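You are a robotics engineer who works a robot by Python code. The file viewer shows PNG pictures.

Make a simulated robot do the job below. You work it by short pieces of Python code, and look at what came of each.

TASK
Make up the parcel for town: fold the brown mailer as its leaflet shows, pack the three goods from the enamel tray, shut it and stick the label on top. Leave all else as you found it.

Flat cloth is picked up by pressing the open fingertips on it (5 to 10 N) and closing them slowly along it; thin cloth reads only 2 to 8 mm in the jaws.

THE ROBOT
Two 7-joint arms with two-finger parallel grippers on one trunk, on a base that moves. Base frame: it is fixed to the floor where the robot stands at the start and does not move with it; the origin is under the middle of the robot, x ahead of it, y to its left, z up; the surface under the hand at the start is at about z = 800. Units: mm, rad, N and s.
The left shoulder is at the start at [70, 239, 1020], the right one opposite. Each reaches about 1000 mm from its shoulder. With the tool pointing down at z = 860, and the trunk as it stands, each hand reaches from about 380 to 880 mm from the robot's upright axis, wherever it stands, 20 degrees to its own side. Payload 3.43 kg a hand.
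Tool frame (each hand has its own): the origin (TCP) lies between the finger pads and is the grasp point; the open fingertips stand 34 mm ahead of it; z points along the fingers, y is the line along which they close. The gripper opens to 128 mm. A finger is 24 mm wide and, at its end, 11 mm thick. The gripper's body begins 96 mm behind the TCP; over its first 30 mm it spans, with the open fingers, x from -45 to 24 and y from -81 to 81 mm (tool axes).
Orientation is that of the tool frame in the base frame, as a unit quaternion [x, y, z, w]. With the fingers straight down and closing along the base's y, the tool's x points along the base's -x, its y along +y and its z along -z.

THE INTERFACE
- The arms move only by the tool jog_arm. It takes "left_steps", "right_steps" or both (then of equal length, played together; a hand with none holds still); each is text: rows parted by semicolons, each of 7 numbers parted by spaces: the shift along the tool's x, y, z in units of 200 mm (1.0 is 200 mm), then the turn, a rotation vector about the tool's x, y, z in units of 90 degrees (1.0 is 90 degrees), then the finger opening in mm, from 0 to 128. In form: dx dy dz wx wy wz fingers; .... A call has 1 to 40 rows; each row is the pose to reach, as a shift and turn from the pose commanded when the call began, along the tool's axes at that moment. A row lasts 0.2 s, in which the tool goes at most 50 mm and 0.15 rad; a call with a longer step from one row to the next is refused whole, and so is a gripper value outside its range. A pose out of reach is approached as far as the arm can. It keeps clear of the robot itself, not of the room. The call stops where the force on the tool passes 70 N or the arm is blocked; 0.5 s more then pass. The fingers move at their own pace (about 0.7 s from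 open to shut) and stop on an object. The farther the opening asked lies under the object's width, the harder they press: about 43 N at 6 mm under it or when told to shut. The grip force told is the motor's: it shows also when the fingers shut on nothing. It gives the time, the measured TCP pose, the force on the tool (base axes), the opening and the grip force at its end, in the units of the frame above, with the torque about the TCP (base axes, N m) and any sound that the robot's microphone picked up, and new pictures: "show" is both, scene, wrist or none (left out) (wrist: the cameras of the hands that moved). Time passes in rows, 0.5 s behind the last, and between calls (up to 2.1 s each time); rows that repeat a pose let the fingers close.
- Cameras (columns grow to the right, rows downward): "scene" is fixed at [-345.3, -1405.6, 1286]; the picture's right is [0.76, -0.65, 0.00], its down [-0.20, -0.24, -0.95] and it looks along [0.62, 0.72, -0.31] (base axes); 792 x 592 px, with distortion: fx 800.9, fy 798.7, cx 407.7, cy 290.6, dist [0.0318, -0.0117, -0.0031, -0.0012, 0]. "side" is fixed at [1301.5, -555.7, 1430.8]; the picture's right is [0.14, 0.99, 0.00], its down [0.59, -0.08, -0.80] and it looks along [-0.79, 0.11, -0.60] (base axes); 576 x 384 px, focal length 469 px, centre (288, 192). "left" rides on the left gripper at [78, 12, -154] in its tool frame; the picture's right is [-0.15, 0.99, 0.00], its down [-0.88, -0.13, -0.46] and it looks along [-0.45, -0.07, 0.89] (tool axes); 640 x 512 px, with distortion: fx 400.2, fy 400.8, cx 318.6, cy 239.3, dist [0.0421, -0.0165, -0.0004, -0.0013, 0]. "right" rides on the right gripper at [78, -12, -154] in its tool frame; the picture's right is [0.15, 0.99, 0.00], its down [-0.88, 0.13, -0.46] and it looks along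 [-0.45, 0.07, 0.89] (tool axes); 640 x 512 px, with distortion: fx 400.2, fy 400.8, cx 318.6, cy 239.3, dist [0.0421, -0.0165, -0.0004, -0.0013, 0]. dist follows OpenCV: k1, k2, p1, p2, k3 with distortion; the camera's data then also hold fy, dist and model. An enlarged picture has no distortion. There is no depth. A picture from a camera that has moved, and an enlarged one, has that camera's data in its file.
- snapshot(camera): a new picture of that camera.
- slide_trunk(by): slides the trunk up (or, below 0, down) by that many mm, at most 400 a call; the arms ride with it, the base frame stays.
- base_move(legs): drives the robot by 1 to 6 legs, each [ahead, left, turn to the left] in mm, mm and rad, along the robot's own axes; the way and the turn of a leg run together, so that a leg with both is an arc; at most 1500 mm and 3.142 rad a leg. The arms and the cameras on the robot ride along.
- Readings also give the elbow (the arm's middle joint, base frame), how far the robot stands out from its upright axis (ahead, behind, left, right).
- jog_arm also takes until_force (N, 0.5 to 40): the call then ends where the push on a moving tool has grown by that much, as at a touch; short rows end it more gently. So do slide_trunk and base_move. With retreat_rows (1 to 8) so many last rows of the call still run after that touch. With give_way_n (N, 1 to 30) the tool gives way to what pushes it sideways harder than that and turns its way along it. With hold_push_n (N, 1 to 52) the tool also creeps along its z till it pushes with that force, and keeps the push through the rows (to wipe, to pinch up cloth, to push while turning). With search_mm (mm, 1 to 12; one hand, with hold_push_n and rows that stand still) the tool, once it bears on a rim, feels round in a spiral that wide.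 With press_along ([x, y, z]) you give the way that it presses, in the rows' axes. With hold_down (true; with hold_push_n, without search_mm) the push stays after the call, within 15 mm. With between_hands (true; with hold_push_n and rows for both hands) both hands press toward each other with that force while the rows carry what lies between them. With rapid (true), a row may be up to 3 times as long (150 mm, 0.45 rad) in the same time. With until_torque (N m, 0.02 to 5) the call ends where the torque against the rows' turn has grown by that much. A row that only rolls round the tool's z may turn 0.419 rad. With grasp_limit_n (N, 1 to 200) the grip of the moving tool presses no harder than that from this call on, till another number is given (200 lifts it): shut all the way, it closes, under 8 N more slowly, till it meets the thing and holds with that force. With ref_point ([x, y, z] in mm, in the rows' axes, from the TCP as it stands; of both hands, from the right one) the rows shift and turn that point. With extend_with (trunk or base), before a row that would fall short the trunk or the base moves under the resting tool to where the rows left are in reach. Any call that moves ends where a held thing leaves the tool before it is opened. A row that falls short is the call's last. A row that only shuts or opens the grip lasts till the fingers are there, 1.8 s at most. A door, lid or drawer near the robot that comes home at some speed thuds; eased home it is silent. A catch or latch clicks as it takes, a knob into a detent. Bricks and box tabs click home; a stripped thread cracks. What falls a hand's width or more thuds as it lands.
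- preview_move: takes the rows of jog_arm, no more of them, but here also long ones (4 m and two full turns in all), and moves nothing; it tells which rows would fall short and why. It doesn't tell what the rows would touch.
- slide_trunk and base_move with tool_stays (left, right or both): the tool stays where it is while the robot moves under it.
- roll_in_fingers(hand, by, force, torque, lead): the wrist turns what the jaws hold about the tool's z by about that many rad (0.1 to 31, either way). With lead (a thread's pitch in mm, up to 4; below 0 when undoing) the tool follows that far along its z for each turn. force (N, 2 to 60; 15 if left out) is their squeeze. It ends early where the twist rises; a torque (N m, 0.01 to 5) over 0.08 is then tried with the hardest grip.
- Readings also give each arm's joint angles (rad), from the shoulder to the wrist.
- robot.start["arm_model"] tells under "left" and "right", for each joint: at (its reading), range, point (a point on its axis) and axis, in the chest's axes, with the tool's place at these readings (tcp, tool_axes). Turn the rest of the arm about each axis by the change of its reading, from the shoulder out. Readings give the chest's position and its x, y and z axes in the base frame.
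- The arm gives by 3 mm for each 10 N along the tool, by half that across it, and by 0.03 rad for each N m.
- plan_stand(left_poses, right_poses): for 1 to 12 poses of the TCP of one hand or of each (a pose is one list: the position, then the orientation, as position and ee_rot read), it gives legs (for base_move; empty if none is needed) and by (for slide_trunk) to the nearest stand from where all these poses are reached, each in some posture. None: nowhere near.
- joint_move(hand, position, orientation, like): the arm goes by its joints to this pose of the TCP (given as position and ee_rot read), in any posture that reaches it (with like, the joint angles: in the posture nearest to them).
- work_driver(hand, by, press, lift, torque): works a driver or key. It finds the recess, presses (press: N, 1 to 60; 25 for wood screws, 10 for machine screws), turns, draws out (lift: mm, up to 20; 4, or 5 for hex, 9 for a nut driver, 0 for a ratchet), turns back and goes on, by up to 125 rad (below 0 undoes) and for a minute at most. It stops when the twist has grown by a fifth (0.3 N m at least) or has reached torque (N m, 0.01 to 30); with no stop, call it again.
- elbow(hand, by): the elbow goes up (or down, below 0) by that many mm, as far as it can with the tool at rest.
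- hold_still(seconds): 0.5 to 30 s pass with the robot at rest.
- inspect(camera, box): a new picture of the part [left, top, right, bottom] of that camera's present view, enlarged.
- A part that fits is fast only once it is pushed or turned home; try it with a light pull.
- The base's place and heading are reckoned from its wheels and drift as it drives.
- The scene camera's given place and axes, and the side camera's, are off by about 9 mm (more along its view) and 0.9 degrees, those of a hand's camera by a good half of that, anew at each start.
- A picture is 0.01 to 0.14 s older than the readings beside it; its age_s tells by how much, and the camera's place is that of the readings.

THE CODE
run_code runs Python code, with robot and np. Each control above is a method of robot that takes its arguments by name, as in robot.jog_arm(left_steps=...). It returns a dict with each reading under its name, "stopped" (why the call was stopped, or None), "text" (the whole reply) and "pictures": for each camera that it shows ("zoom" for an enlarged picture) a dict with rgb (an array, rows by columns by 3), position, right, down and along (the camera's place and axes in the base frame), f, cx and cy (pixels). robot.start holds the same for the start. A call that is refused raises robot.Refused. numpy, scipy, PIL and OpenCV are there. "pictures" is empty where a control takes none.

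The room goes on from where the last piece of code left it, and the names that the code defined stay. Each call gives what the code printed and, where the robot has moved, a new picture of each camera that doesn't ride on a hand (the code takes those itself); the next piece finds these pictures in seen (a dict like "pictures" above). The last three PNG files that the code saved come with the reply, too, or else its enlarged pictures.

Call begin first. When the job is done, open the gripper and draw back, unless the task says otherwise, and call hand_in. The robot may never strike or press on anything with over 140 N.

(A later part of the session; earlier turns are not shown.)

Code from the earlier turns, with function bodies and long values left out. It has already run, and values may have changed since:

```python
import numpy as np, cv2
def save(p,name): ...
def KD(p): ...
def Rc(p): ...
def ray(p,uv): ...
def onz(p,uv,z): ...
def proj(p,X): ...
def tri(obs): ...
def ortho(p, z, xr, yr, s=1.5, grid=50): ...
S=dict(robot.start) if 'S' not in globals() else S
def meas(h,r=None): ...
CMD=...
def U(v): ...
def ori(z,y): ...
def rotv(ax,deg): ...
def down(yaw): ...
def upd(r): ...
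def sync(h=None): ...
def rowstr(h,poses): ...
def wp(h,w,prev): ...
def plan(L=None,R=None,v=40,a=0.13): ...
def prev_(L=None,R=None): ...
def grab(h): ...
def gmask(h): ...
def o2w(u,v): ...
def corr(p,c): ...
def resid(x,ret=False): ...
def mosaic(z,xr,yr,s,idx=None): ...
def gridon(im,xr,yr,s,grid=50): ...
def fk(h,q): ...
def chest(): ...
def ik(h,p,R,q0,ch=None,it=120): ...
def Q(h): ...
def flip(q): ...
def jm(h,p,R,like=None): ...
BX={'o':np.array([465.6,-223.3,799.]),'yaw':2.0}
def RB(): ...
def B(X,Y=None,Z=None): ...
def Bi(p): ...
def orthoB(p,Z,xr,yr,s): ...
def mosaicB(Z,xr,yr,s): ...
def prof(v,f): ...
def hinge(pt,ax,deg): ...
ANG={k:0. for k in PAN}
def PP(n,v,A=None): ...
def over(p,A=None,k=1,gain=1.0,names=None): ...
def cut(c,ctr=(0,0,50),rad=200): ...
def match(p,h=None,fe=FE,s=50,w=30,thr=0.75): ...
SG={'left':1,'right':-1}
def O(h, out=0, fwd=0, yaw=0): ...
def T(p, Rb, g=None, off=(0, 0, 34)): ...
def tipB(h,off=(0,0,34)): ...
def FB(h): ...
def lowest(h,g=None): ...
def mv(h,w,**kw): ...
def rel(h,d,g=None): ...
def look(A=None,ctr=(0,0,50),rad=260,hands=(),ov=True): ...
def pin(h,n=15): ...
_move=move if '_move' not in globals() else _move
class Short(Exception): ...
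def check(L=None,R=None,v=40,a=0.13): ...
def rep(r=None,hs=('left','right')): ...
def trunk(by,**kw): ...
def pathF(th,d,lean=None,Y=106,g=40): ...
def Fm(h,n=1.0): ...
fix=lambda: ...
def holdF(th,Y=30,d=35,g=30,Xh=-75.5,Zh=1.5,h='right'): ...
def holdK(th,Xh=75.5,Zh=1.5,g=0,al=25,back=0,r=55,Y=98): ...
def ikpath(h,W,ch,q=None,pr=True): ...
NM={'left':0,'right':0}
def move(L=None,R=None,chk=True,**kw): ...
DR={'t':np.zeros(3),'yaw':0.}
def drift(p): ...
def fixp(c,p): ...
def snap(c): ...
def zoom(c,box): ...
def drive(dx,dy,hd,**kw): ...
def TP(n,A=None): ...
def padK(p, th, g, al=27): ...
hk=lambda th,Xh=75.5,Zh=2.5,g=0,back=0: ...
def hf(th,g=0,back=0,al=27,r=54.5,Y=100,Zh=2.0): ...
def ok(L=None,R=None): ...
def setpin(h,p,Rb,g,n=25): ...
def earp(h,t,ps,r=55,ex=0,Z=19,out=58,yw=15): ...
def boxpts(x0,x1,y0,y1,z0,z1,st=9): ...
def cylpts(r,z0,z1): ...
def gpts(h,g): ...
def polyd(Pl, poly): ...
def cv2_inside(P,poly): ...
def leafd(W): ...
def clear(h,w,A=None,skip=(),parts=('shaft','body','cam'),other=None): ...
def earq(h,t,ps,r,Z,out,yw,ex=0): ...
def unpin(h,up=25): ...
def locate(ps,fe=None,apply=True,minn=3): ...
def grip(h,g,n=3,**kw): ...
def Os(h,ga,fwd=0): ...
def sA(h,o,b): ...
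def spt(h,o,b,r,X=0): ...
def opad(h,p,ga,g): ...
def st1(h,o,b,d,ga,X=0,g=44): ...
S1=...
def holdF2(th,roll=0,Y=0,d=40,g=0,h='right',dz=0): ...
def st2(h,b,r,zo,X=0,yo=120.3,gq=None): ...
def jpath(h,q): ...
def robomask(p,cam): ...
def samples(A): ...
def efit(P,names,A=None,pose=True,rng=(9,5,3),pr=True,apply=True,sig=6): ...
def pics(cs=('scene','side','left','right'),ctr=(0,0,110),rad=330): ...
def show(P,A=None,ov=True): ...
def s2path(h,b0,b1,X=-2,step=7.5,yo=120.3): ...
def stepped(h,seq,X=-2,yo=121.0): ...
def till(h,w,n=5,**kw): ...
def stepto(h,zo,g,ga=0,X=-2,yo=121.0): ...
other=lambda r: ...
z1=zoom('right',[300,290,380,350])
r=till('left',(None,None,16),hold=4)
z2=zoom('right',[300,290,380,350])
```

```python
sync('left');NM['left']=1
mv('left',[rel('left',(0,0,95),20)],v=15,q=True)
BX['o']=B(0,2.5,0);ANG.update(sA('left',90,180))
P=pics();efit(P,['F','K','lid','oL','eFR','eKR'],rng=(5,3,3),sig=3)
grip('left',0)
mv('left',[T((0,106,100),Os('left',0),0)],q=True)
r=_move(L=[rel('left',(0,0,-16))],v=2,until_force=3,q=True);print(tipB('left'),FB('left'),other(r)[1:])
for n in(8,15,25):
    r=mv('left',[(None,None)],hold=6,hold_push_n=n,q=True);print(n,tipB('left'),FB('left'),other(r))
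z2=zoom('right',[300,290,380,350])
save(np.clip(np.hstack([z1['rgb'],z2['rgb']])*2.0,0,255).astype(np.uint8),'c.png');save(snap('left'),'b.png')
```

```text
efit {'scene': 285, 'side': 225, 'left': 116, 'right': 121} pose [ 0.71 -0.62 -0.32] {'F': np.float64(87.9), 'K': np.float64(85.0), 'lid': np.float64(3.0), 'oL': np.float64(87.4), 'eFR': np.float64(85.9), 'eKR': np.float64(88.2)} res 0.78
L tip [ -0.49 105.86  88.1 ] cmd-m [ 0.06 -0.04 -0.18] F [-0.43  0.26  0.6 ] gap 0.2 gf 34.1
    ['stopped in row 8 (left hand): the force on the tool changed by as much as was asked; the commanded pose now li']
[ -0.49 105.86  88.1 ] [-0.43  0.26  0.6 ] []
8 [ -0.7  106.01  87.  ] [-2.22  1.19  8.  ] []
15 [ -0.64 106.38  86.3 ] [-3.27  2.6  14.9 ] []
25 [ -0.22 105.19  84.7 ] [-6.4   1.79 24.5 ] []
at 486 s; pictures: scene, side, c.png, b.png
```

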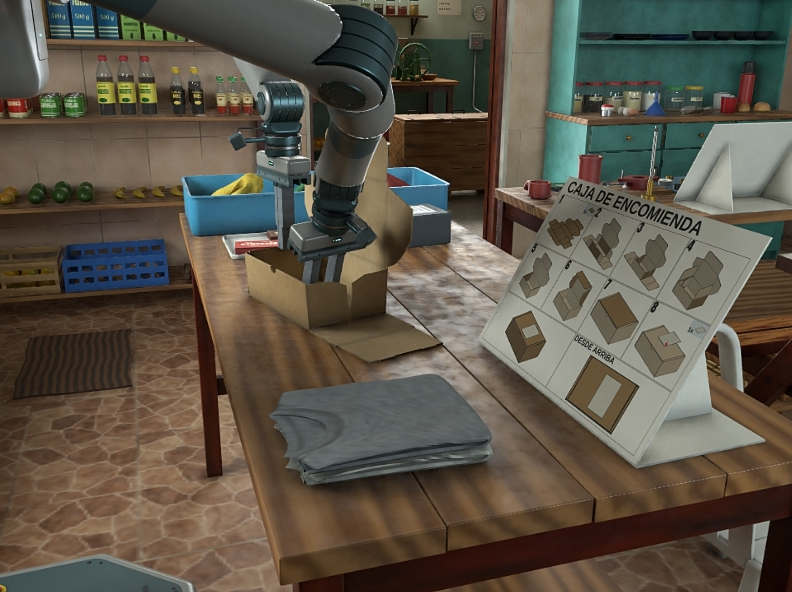

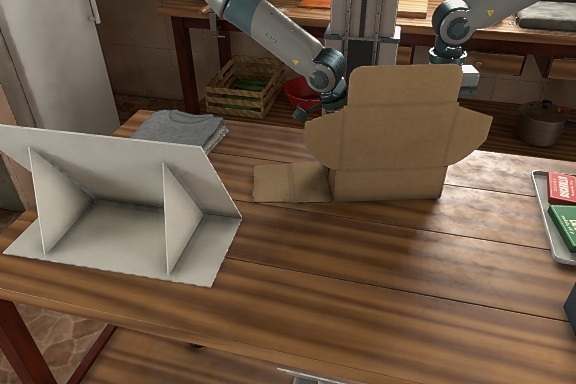

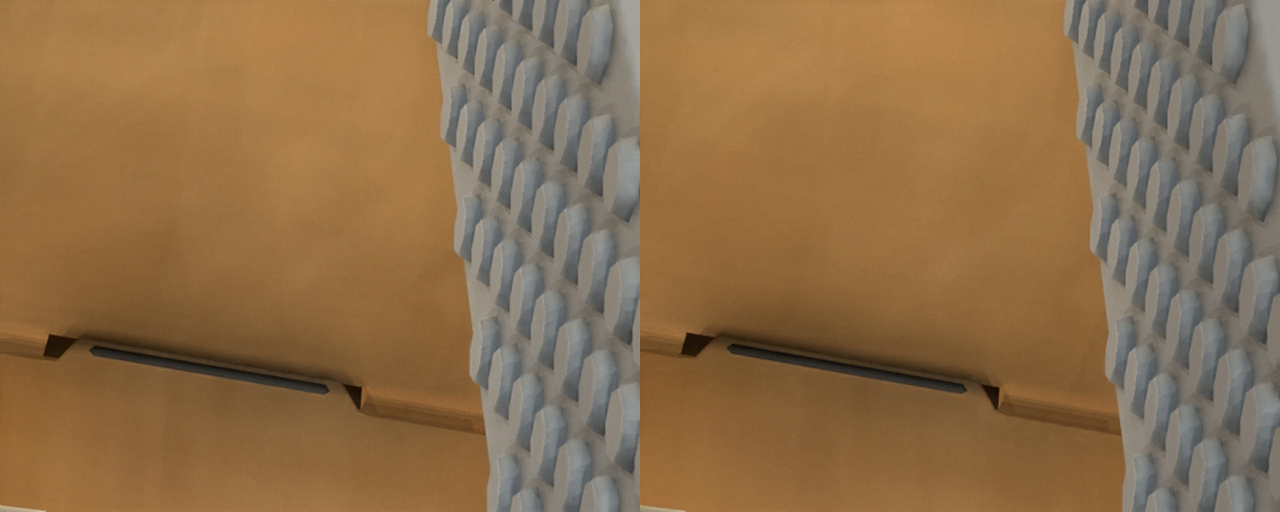

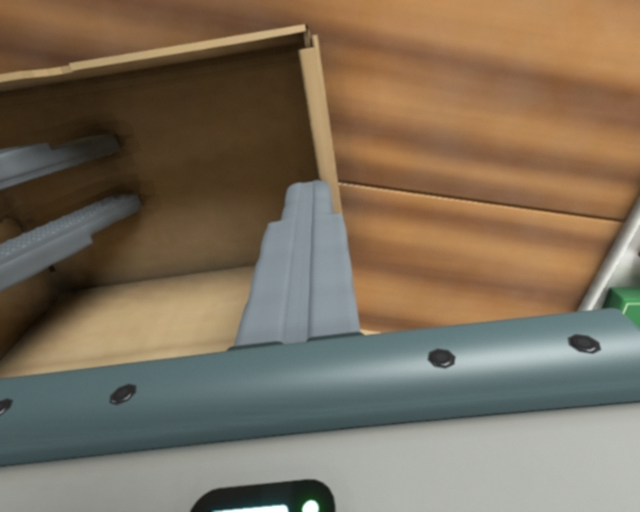

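```python
print([k for k in S.keys()])
unpin('left')
LOG=[]
def upd(r):
    S.update(r);o=[l for l in r['text'].split('\n') if any(w in l.lower() for w in('sound','click','thud','crack','heard','micro'))]
    if o: LOG.append((r['clock'],o));print('SOUND',o)
    return r
```

```text
['stopped', 'text', 'clock', 'left_position', 'left_ee_rot', 'left_force', 'left_moment', 'left_finger_gap', 'left_gripper_force', 'left_joint angles', 'left_elbow', 'right_position', 'right_ee_rot', 'right_force', 'right_moment', 'right_finger_gap', 'right_gripper_force', 'right_joint angles', 'right_elbow', 'trunk travel left (down, up)', 'robot x, y, heading', 'stands out', 'chest position', 'chest axes', 'pictures', 'arm_model', "left joints allow a turn about the tool's z of", "right joints allow a turn about the tool's z of", 'left_mean force', 'right_mean force', 'left hand out of reach, approached as far as the arm can', 'right hand out of reach, approached as far as the arm can', 'stopped in row 10 (left hand)', 'stopped in row 11 (right hand)', 'left_still pressing with', 'stopped in row 7 (right hand)', 'stopped in row 6 (left hand)', 'stopped in row 4 (right hand)', 'stopped in row 6 (right hand)', 'stopped in row 5 (right hand)', 'right_still pressing with', 'stopped in row 11 (left hand)', 'stopped in row 5 (left hand)', 'stopped in row 2 (right hand)', 'stopped in row 4 (left hand)', 'stopped in row 3 (left hand)', 'stopped in row 2 (left hand)', 'stopped in row 8 (left hand)']
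at 487 s; pictures: scene, side
```

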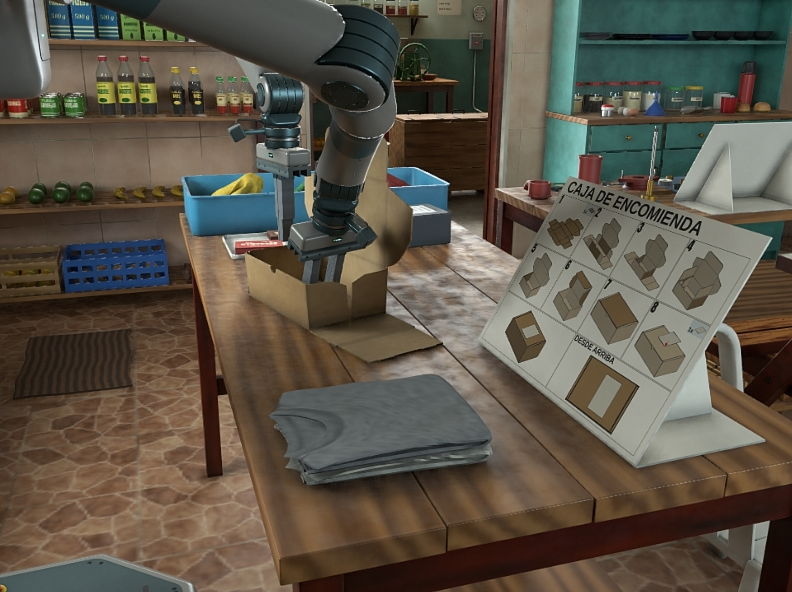

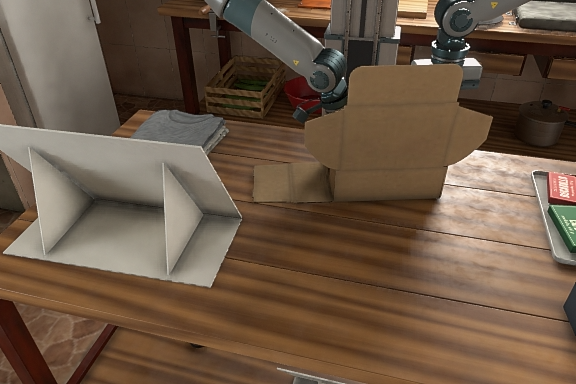

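```python
mv('left',[T((-10,260,170),Os('left',20),44)],q=True)
unpin('right')
def zat(c,pb,w=53):
    p=snap(c);uv=proj(p,B(pb))[0];return zoom(c,[uv[0]-w,uv[1]-w*.8,uv[0]+w,uv[1]+w*.8])
mv('right',[T((-10,0,40),O('right',25,-3),90)],hold=3,q=True)
za=[zat('right',(x,111,3),40) for x in(-40,40)]
mv('right',[T((-10,55,50),O('right',5,-3),90)],hold=3,q=True)
zb=[zat('right',(x,111,3),40) for x in(-40,40)]
for z in za+zb: d=Bi(z['position'])-[0,111,3];print(z['f'],np.linalg.norm(d),np.degrees(np.arctan2(d[2],-d[1])))
save(np.clip(np.vstack([np.hstack([z['rgb'] for z in zz]) for zz in(za,zb)])*1.8,0,255).astype(np.uint8),'c.png');save(snap('right'),'b.png')
```

```text
!! off right [ 0.28 -1.98  4.58]
R tip [-12.75 -25.97  21.51] cmd-m [ 0.04  0.08 -0.16] F [-0.17 -0.32  0.5 ] gap 29.6 gf 0.1
3201.5 315.5133896990245 34.282616849246466
3210.0 315.5133896990245 34.282616849246466
3205.0 273.3751920953525 57.160364478820625
3210.0 273.3751920953525 57.160364478820625
at 493 s; pictures: scene, side, c.png, b.png
```

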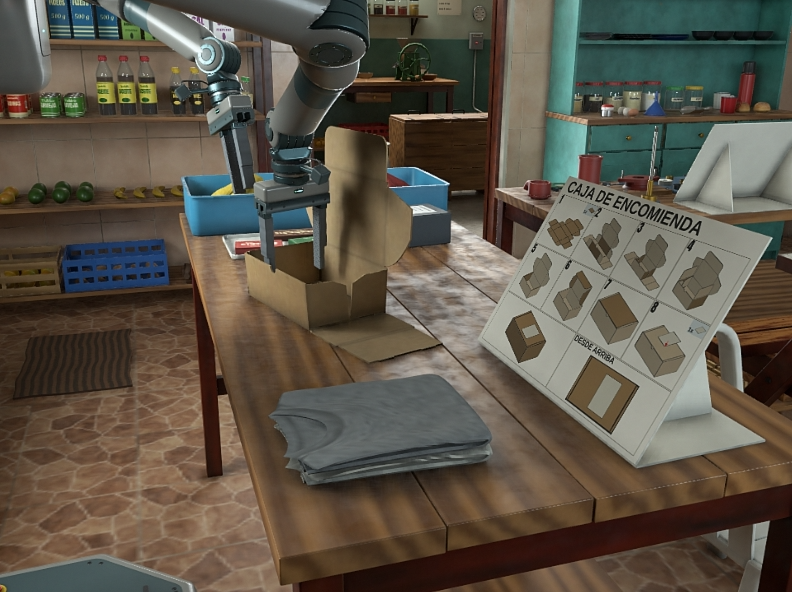

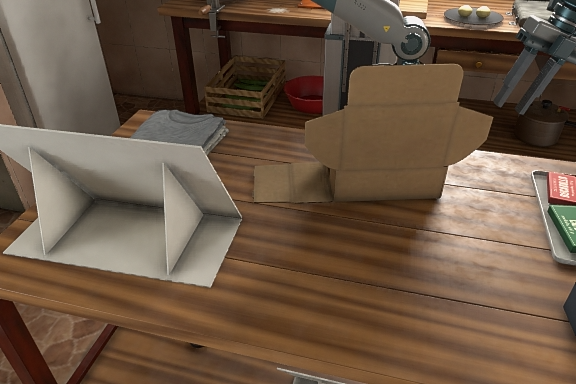

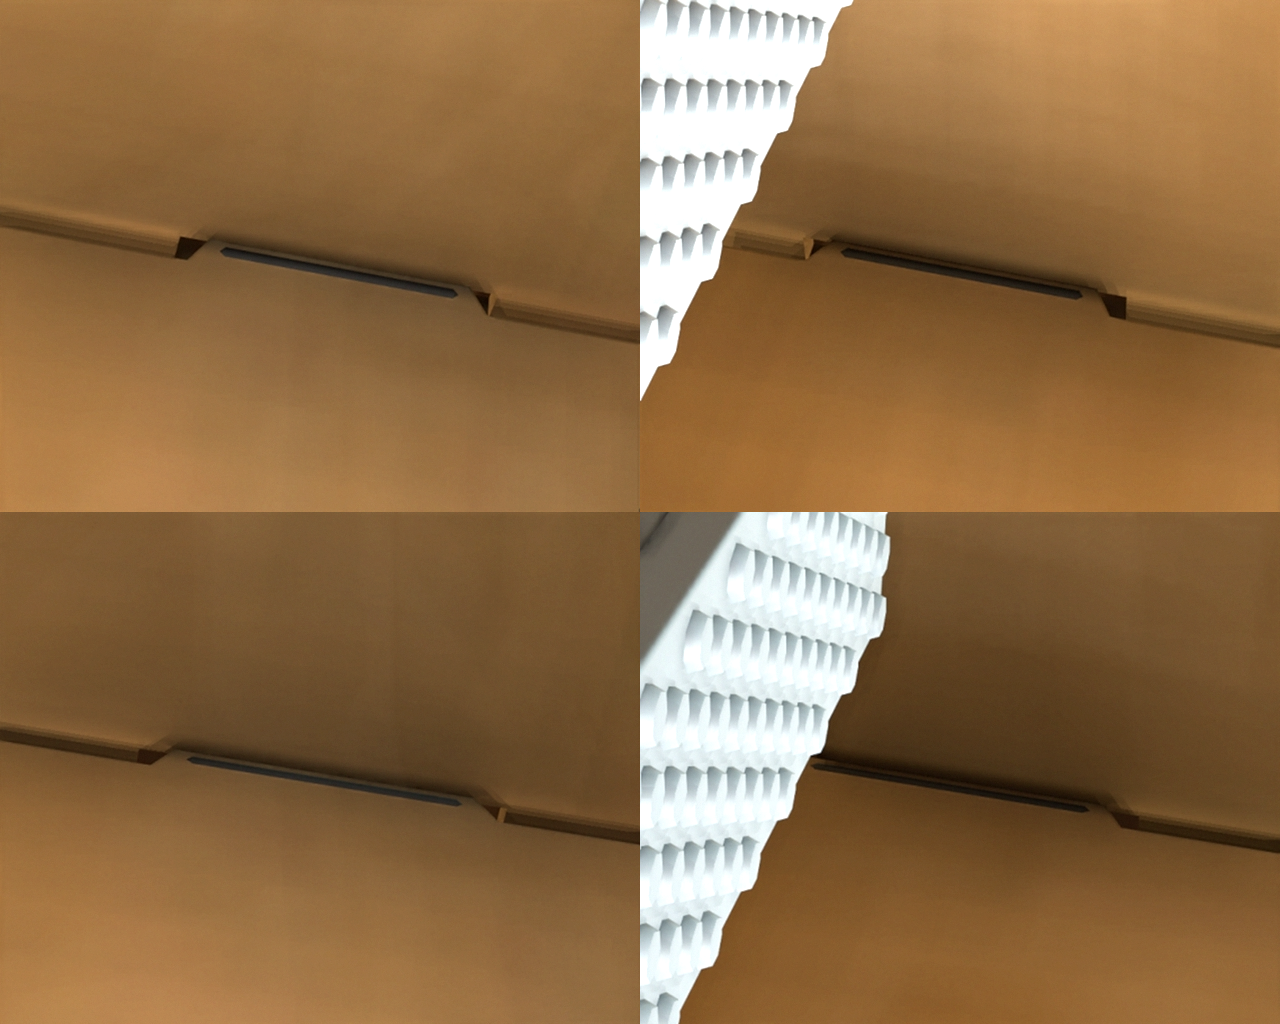

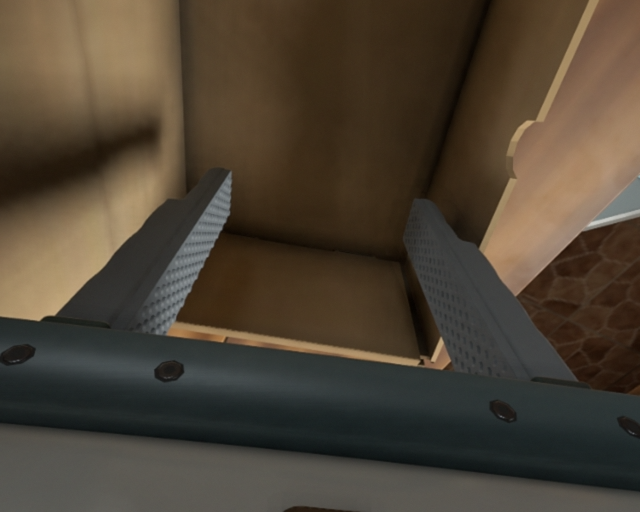

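```python
mv('right',[T((-12,-20,60),O('right',20,-3),30)],hold=2,q=True)
mv('right',[T((-12,-35,16),O('right',22,-3),30)],v=20,q=True)
r=_move(R=[rel('right',(0,0,-16))],v=3,until_force=4,q=True);pin('right',30)
def ipad(h,p,ga,g): return T(p,Os(h,ga),g,(0,-SG[h]*g/2,34))
mv('left',[ipad('left',(-2,101,110),-5,34)],hold=2,q=True)
P=pics();efit(P,['F','K','lid','oL'],rng=(5,3,3),sig=3)
mv('left',[ipad('left',(-2,101,16),-5,34)],v=15,until_force=6,q=True)
z0=zat('right',(-40,111,3),40)
def tabshot(h2,h): return zat(h2,(-40,SG[h]*111,3),40)['rgb']
ims=[z0['rgb']]
c=ipad('left',(-2,110.3,16),-5,17)
till('left',(c[0],c[1],34),v=4,hold=1)
for g in(24,20,16.5,13.5):
    till('left',(None,None,g),hold=3);print('  ipad',tipB('left',(0,-S['left_finger_gap']/2,34)))
    if g<17: ims.append(tabshot('right','left'))
save(np.clip(np.hstack([i[200:350] for i in ims])*1.8,0,255).astype(np.uint8),'c.png');save(snap('left'),'b.png')
```

```text
R tip [-12.48 -34.94   8.97] cmd-m [-0.03 -0.05  0.07] F [ 0.18  0.22 -0.2 ] gap 30.3 gf 0.1
    ['stopped in row 5 (right hand): the force on the tool changed by as much as was asked; the commanded pose now l']
pin right [-38.16 -46.18   2.79] [ -4.64 -11.2   28.4 ] None
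efit {'scene': 282, 'side': 223, 'left': 114, 'right': 121} pose [ 1.32  1.13 -0.18] {'F': np.float64(86.7), 'K': np.float64(86.0), 'lid': np.float64(1.7), 'oL': np.float64(87.1)} res 0.76
opad [ -2.23 134.36  18.37] gap 34.2 gf 0.1 F [-0.79  0.83 -0.5 ] []
opad [ -1.45 131.2   18.23] gap 24.3 gf 0.2 F [-0.67 -0.37  0.7 ] []
  ipad [ -1.61 107.    16.05]
opad [ -2.8  127.51  19.45] gap 20.4 gf 0.1 F [ 0.23 -0.28  0.2 ] []
  ipad [ -2.93 107.2   17.62]
opad [ -1.28 126.92  19.1 ] gap 16.9 gf 1.2 F [-0.56  2.56  0.9 ] []
  ipad [ -1.39 110.09  17.58]
L tip [ -2.62 117.37  18.51] cmd-m [ 0.06 -0.17  0.18] F [-0.51  1.05 -0.6 ] gap 13.2 gf 0.1
    ['stopped in row 4 (left hand): the held thing left the tool; the commanded pose is now the measured one']
opad [ -2.48 124.42  18.68] gap 13.2 gf 0.2 F [-0.23  1.28  0.2 ] []
  ipad [ -2.44 111.23  18.34]
at 511 s; pictures: scene, side, c.png, b.png
```

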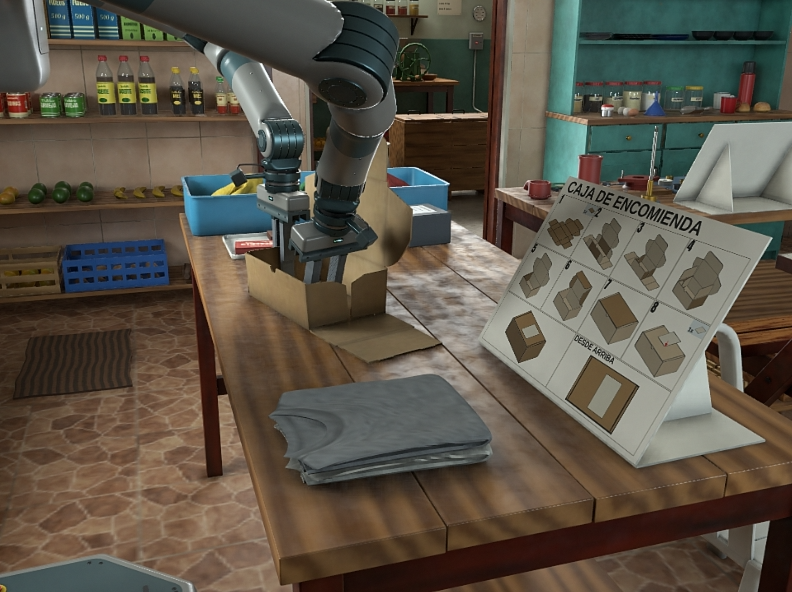

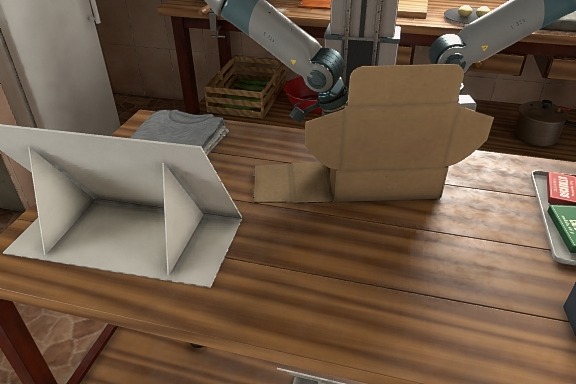

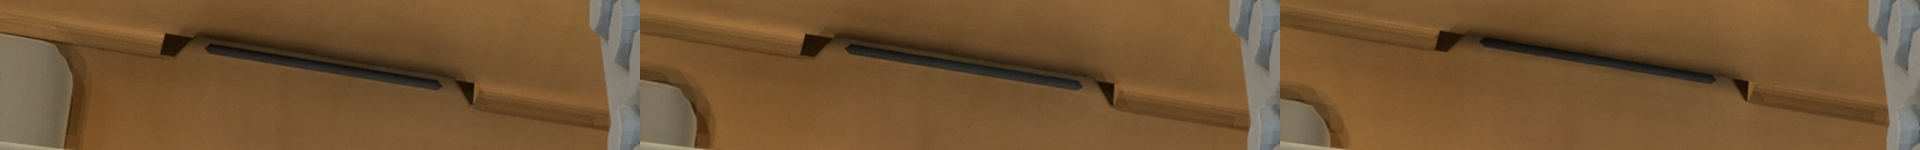

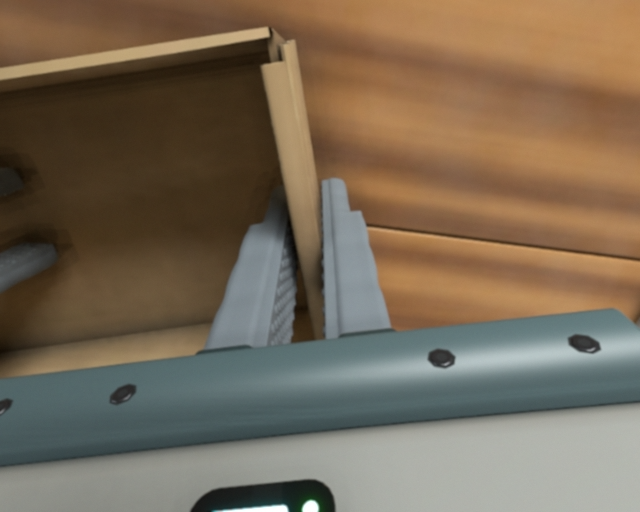

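```python
ims=[ims[0],ims[2]]
till('left',(None,None,9.5),hold=3);print('  ipad',tipB('left',(0,-S['left_finger_gap']/2,34)));ims.append(tabshot('right','left'))
till('left',(None,None,24),hold=3);ims.append(tabshot('right','left'))
sync('left');mv('left',[rel('left',(0,-3,90),24)],v=15,q=True);grip('left',0)
mv('left',[T((0,107,100),Os('left',0),0)],q=True)
r=_move(L=[rel('left',(0,0,-18))],v=2,until_force=3,q=True);print(tipB('left'),FB('left'))
r=mv('left',[(None,None)],hold=6,hold_push_n=15,q=True);print(tipB('left'),FB('left'));ims.append(tabshot('right','left'))
unpin('left');ims.append(tabshot('right','left'))
I=[i[200:350] for i in ims]
save(np.clip(np.vstack([np.hstack(I[:2]),np.hstack(I[2:4]),np.hstack(I[4:])])*1.8,0,255).astype(np.uint8),'c.png');print(LOG)
```

```text
opad [ -1.44 121.44  19.48] gap 9.1 gf 16.3 F [-0.31  3.08  1.6 ] []
  ipad [ -1.39 112.34  19.33]
opad [ -1.91 128.94  18.05] gap 24.0 gf 0.1 F [ 0.   0.  -0.4] []
SOUND ['heard: click, click']
L tip [ -0.06 106.08  86.9 ] cmd-m [ 0.19 -0.09 -0.6 ] F [-1.35  0.47  2.  ] gap 0.0 gf 32.1
    ['heard: click, click', 'stopped in row 9 (left hand): the force on the tool changed by as much as was asked; the commanded pose now li']
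[ -0.06 106.08  86.9 ] [-1.35  0.47  2.  ]
[  0.73 106.31  84.8 ] [-2.91  0.92 14.1 ]
[(519.7, ['heard: click, click'])]
at 522 s; pictures: scene, side, c.png
```

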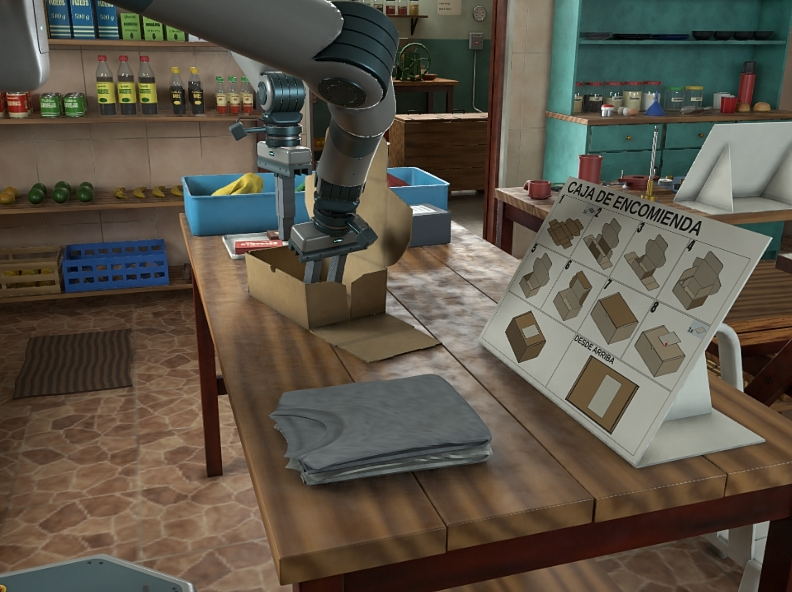

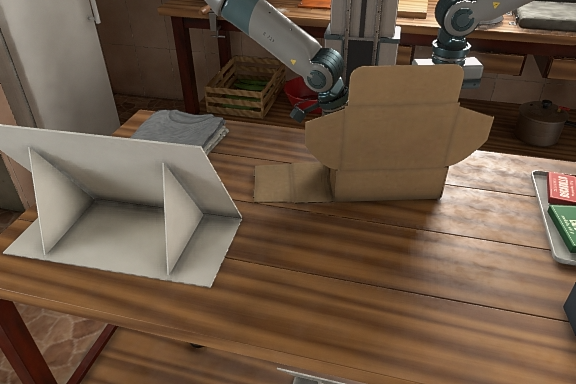

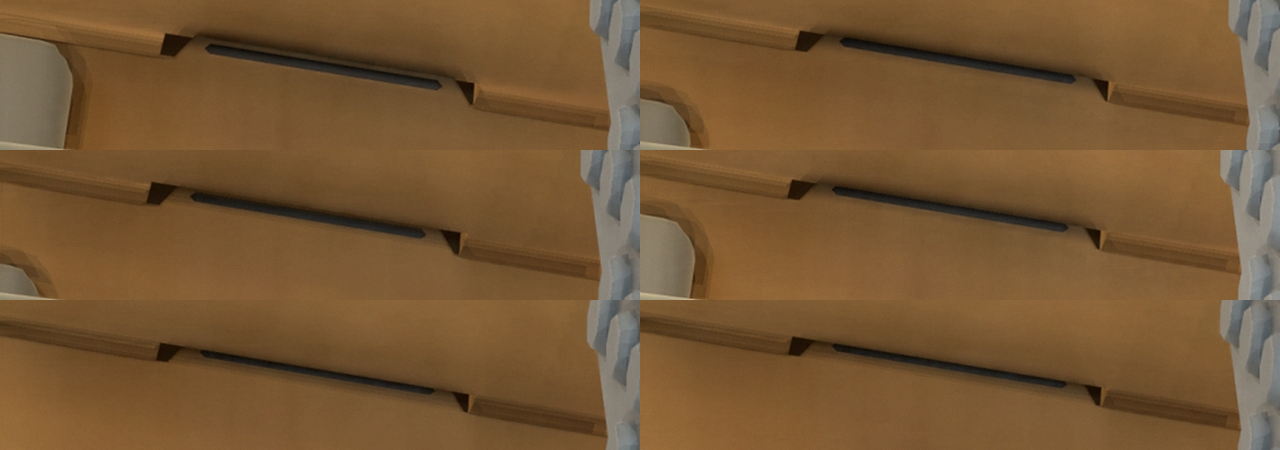

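```python
unpin('right')
move(L=[T((-20,200,200),O('left',15),128)],R=[T((-15,-50,130),O('right',22,-3),30)],q=True)
move(L=[T((-40,170,360),O('left',5),128)],R=[T((-40,-170,360),O('right',5),128)],q=True)
drive(62,170,None)
move(L=[T((-20,150,170),O('left',8),128)],R=[T((-20,-170,170),O('right',8),128)],hold=1,q=True)
def recal(names=()):
    P=pics()
    efit({c:P[c] for c in('scene','side')},list(names),rng=(6,4,3),sig=3);of,yf=BX['o'].copy(),BX['yaw']
    efit({c:P[c] for c in('left','right')},[],rng=(9,5,3,3))
    d=BX['o']-of;dy=BX['yaw']-yf;c=np.array([450,-220,0.]);R=rotv([0,0,1],dy)
    DR['t']=R@(DR['t']+c-of)+BX['o']-c;DR['t'][2]=0;DR['yaw']+=dy;print('drift',d,dy,DR)
recal(['F','K','lid','oL'])
P=pics();efit(P,['F','K','lid','oL','eFR','eKR','oR'],rng=(4,3),sig=3);show(P);print(Q('left'),Q('right'))
```

```text
L tip [  1.73 351.56 359.84] cmd-m [0. 0. 0.] F [0.11 0.92 0.1 ] gap 127.8 gf 0.0
R tip [  4.95  14.31 358.52] cmd-m [0. 0. 0.] F [-0.14  0.39 -0.2 ] gap 128.0 gf 0.1
[-25.9, 21.7, -0.34]
efit {'scene': 312, 'side': 258} pose [-0.01  1.31 -0.14] {'F': np.float64(86.0), 'K': np.float64(85.3), 'lid': np.float64(2.5), 'oL': np.float64(87.6)} res 0.61
efit {'left': 213, 'right': 216} pose [-0.27  0.99  0.02] {} res 0.75
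drift [-0.17  1.01  0.  ] 0.021708886213041012 {'t': array([-3.96, -0.44,  0.  ]), 'yaw': np.float64(-0.09227856648224764)}
efit {'scene': 316, 'side': 257, 'left': 211, 'right': 216} pose [ 0.12  0.43 -0.01] {'F': np.float64(85.8), 'K': np.float64(86.1), 'lid': np.float64(1.4), 'oL': np.float64(89.6), 'eFR': np.float64(83.6), 'eKR': np.float64(87.7), 'oR': np.float64(0.5)} res 0.68
[ 1.6   0.45 -2.07  2.11  1.26 -1.01  0.42] [ 1.68  0.81 -2.17  1.9   1.58 -0.95 -0.79]
at 534 s; pictures: scene, side, a.png, b.png
```

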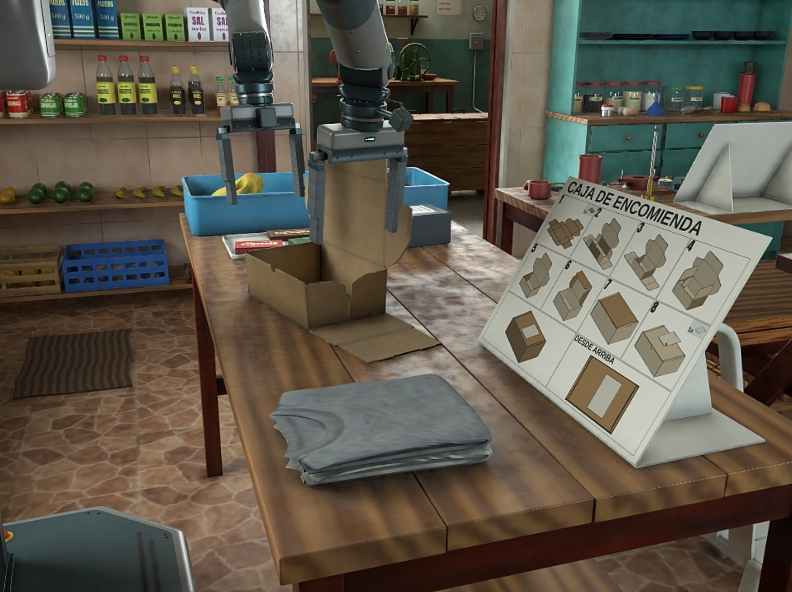

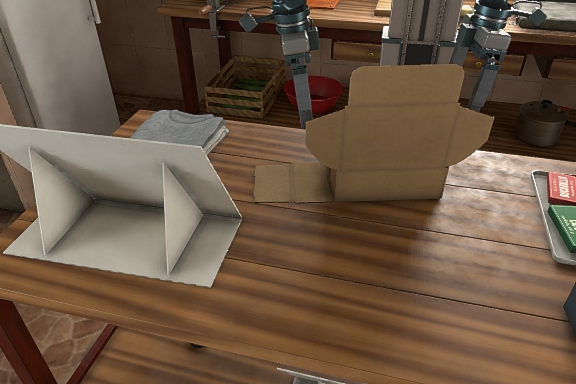

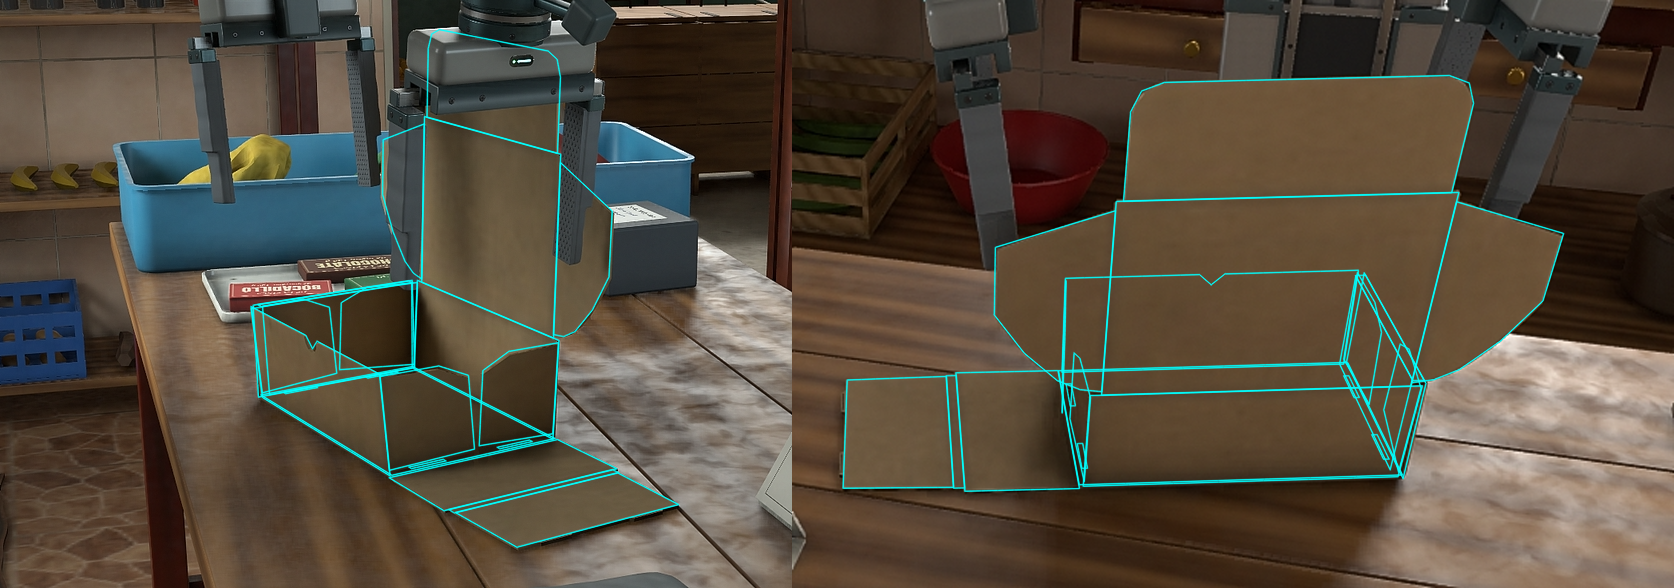

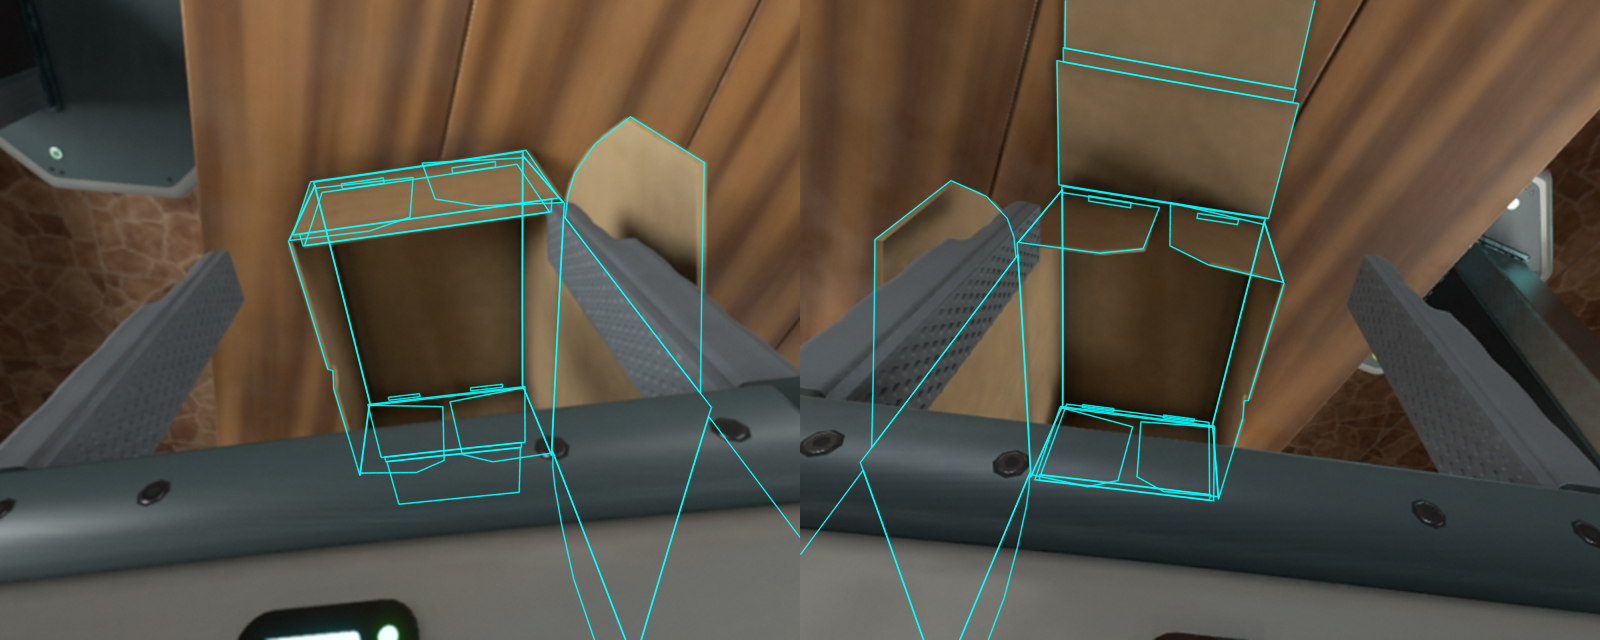

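```python
ANG.update(eFL=90,eKL=90,oL=88.5)
mv('right',[T((-70,-270,200),O('right',10),44)],q=True)
grip('left',36)
mv('left',[holdF2(86,d=-45,g=36,h='left')],q=True);mv('left',[holdF2(86,g=36,h='left')],v=20,q=True);grip('left',0,4)
o0=BX['o'].copy();y0=BX['yaw'];o1=np.array([490,-150,799.6]);y1=-19.5;W=[]
for s in np.linspace(0.1,1,10):
    BX['o']=o0+(o1-o0)*s;BX['yaw']=y0+(y1-y0)*s;W.append(holdF2(86.5,h='left',dz=1.0))
mv('left',W,v=12,hold=1)
pre=[opad('right',(-20,-308,110),45,44),opad('right',(-20,-302,27),45,44),opad('right',(-20,-272,27),45,44)]
hp=T((-12,35,8),O('left',22,-3),30)
for w in pre: print(clear('right',w,{'roll':-6.5,'dz':15},parts=('tip','shaft','body','cam')))
path=pre+[st1('right',*e,X=-5) for e in S1[2:]]+[opad('right',(-2,-210,60),56.5,73.5)]+s2path('right',45,165,step=15)
print(ok(R=path))
P=pics();efit(P,['F','K','lid'],rng=(6,4,3),sig=3);show(P)
```

```text
L tip [-77.11  -0.33  45.36] cmd-m [-0.93  0.78  0.56] F [-0.16  0.16 -0.5 ] gap 2.5 gf 43.0
tip-iR 58, shaft-iR 96, tip-table 102
tip-iR 8, tip-table 19, shaft-iR 36
tip-iR 5, shaft-iR 13, tip-table 19
ok
efit {'scene': 296, 'side': 239, 'left': 55, 'right': 113} pose [ 0.91 -2.97 -0.49] {'F': np.float64(86.0), 'K': np.float64(86.2), 'lid': np.float64(1.1)} res 0.79
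at 545 s; pictures: scene, side, a.png, b.png
```

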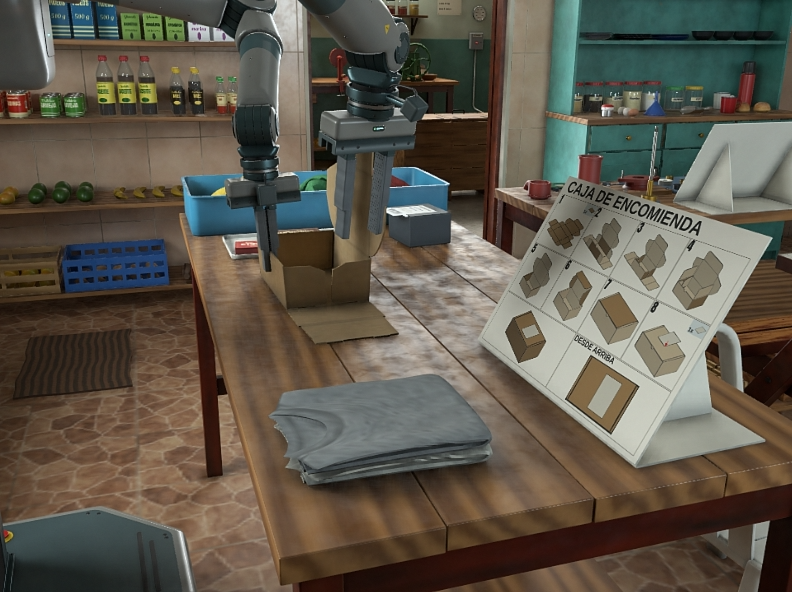

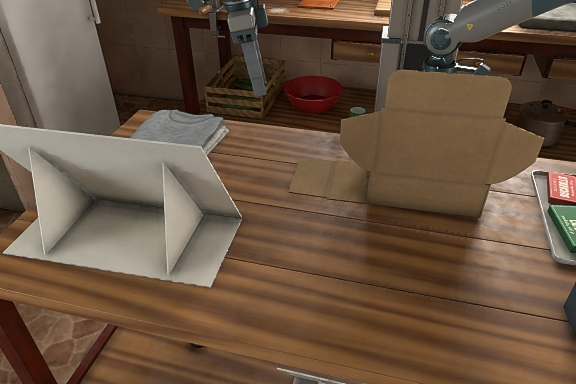

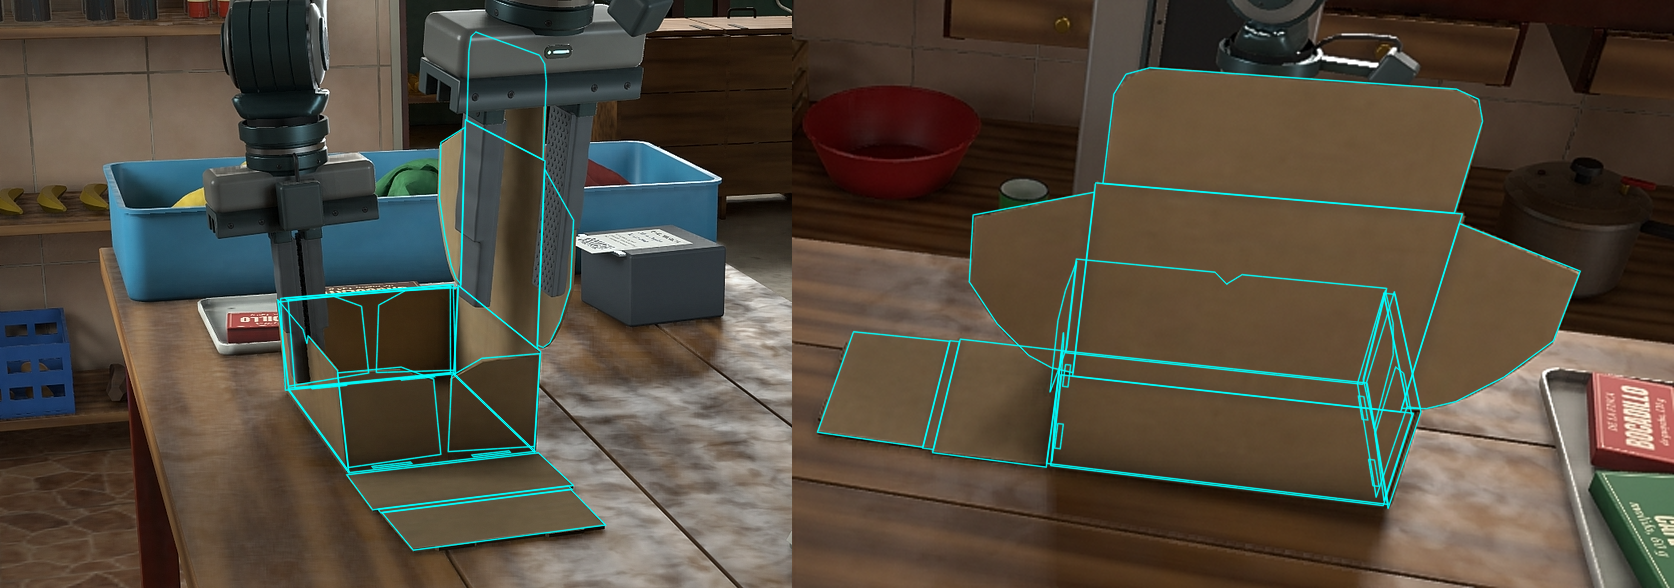

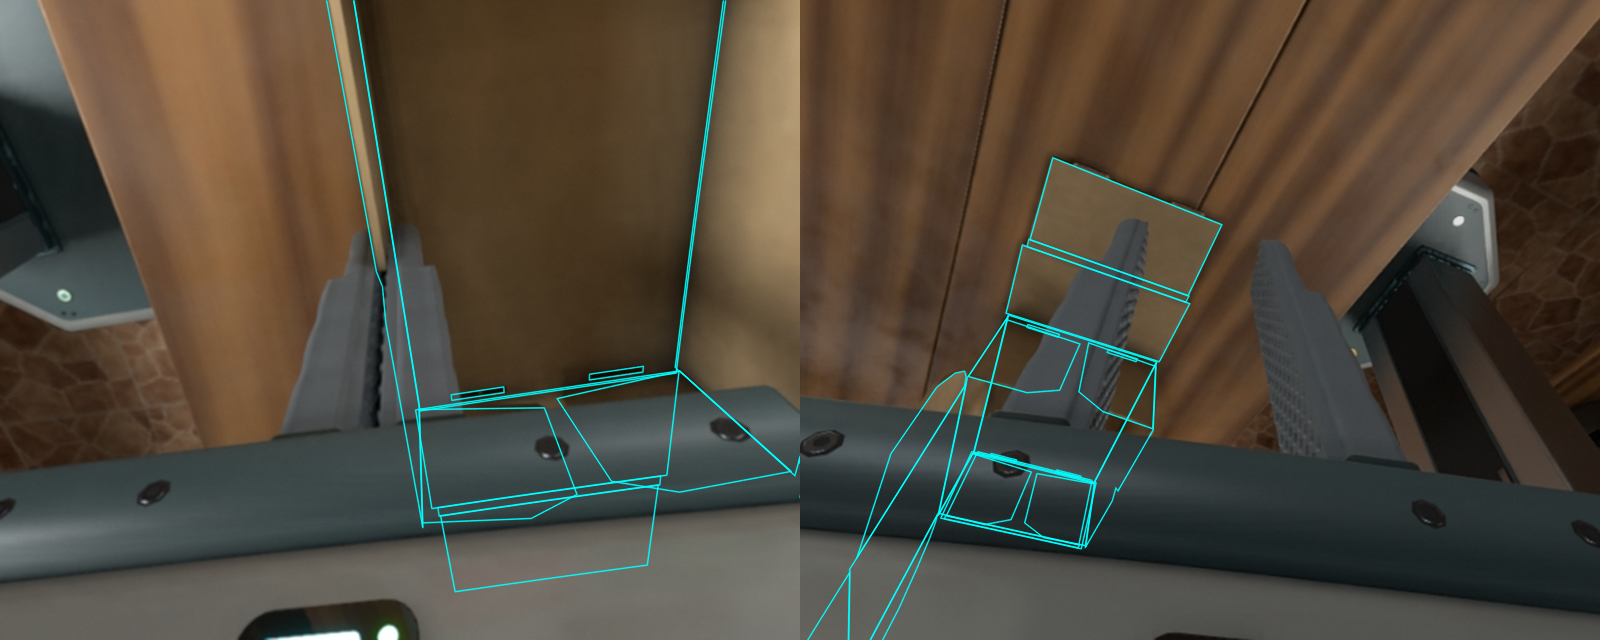

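```python
C0=CMD['left']
def rolled(deg,dz=0):
    piv=B(0,-118*np.sign(deg),0);Rr=RB()@rotv([1,0,0],deg)@RB().T
    return (piv+Rr@(C0[0]-piv)+[0,0,dz],Rr@C0[1],0)
mv('right',pre[:1],q=True);print(Q('right'))
mv('left',[rolled(-3),rolled(-6.5,1)],v=5,q=True)
mv('right',pre[1:],v=12,q=True)
save(over(snap('right'),{'roll':-6.5,'dz':15}),'c.png')
move(R=[st1('right',11,9,22,45,X=-18)],L=[(C0[0]+[0,0,-0.5],C0[1],0)],v=4,q=True);rep()
grip('left',30)
mv('left',[holdF2(87,d=-30,g=30,h='left')],v=25,q=True)
setpin('left',(-12,35),O('left',22,-3),30,30)
P=pics();efit(P,['F','K','lid','eFR','eKR','oR','bR'],sA('right',11,9));show(P)
```

```text
[ 1.34  1.08 -2.03  1.63  2.45 -0.7  -0.13]
L tip [-79.06   1.88  46.76] cmd-m [ 0.21  0.1  -1.16] F [-1.02 -1.01  1.4 ] gap 2.5 gf 43.1
R tip [ -19.54 -251.56   44.73] cmd-m [ 1.1  -0.59  0.54] F [-0.52 -0.62  0.1 ] gap 44.3 gf 0.7
L tip [-11.18  35.92   9.58] cmd-m [-0.12  0.06 -0.36] F [ 0.93 -0.51  1.4 ] gap 29.8 gf 0.0
    ['stopped in row 5 (left hand): the force on the tool changed by as much as was asked; the commanded pose now li']
pin left [-37.03  46.33   1.51] [-2.4  12.75 28.7 ] None
efit {'scene': 169, 'side': 212, 'left': 98, 'right': 264} pose [0.69 5.69 0.36] {'F': np.float64(87.4), 'K': np.float64(86.4), 'lid': np.float64(1.2), 'eFR': np.float64(80.9), 'eKR': np.float64(86.9), 'oR': np.float64(9.9), 'bR': np.float64(9.0)} res 1.10
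at 561 s; pictures: scene, side, c.png, a.png, b.png
```

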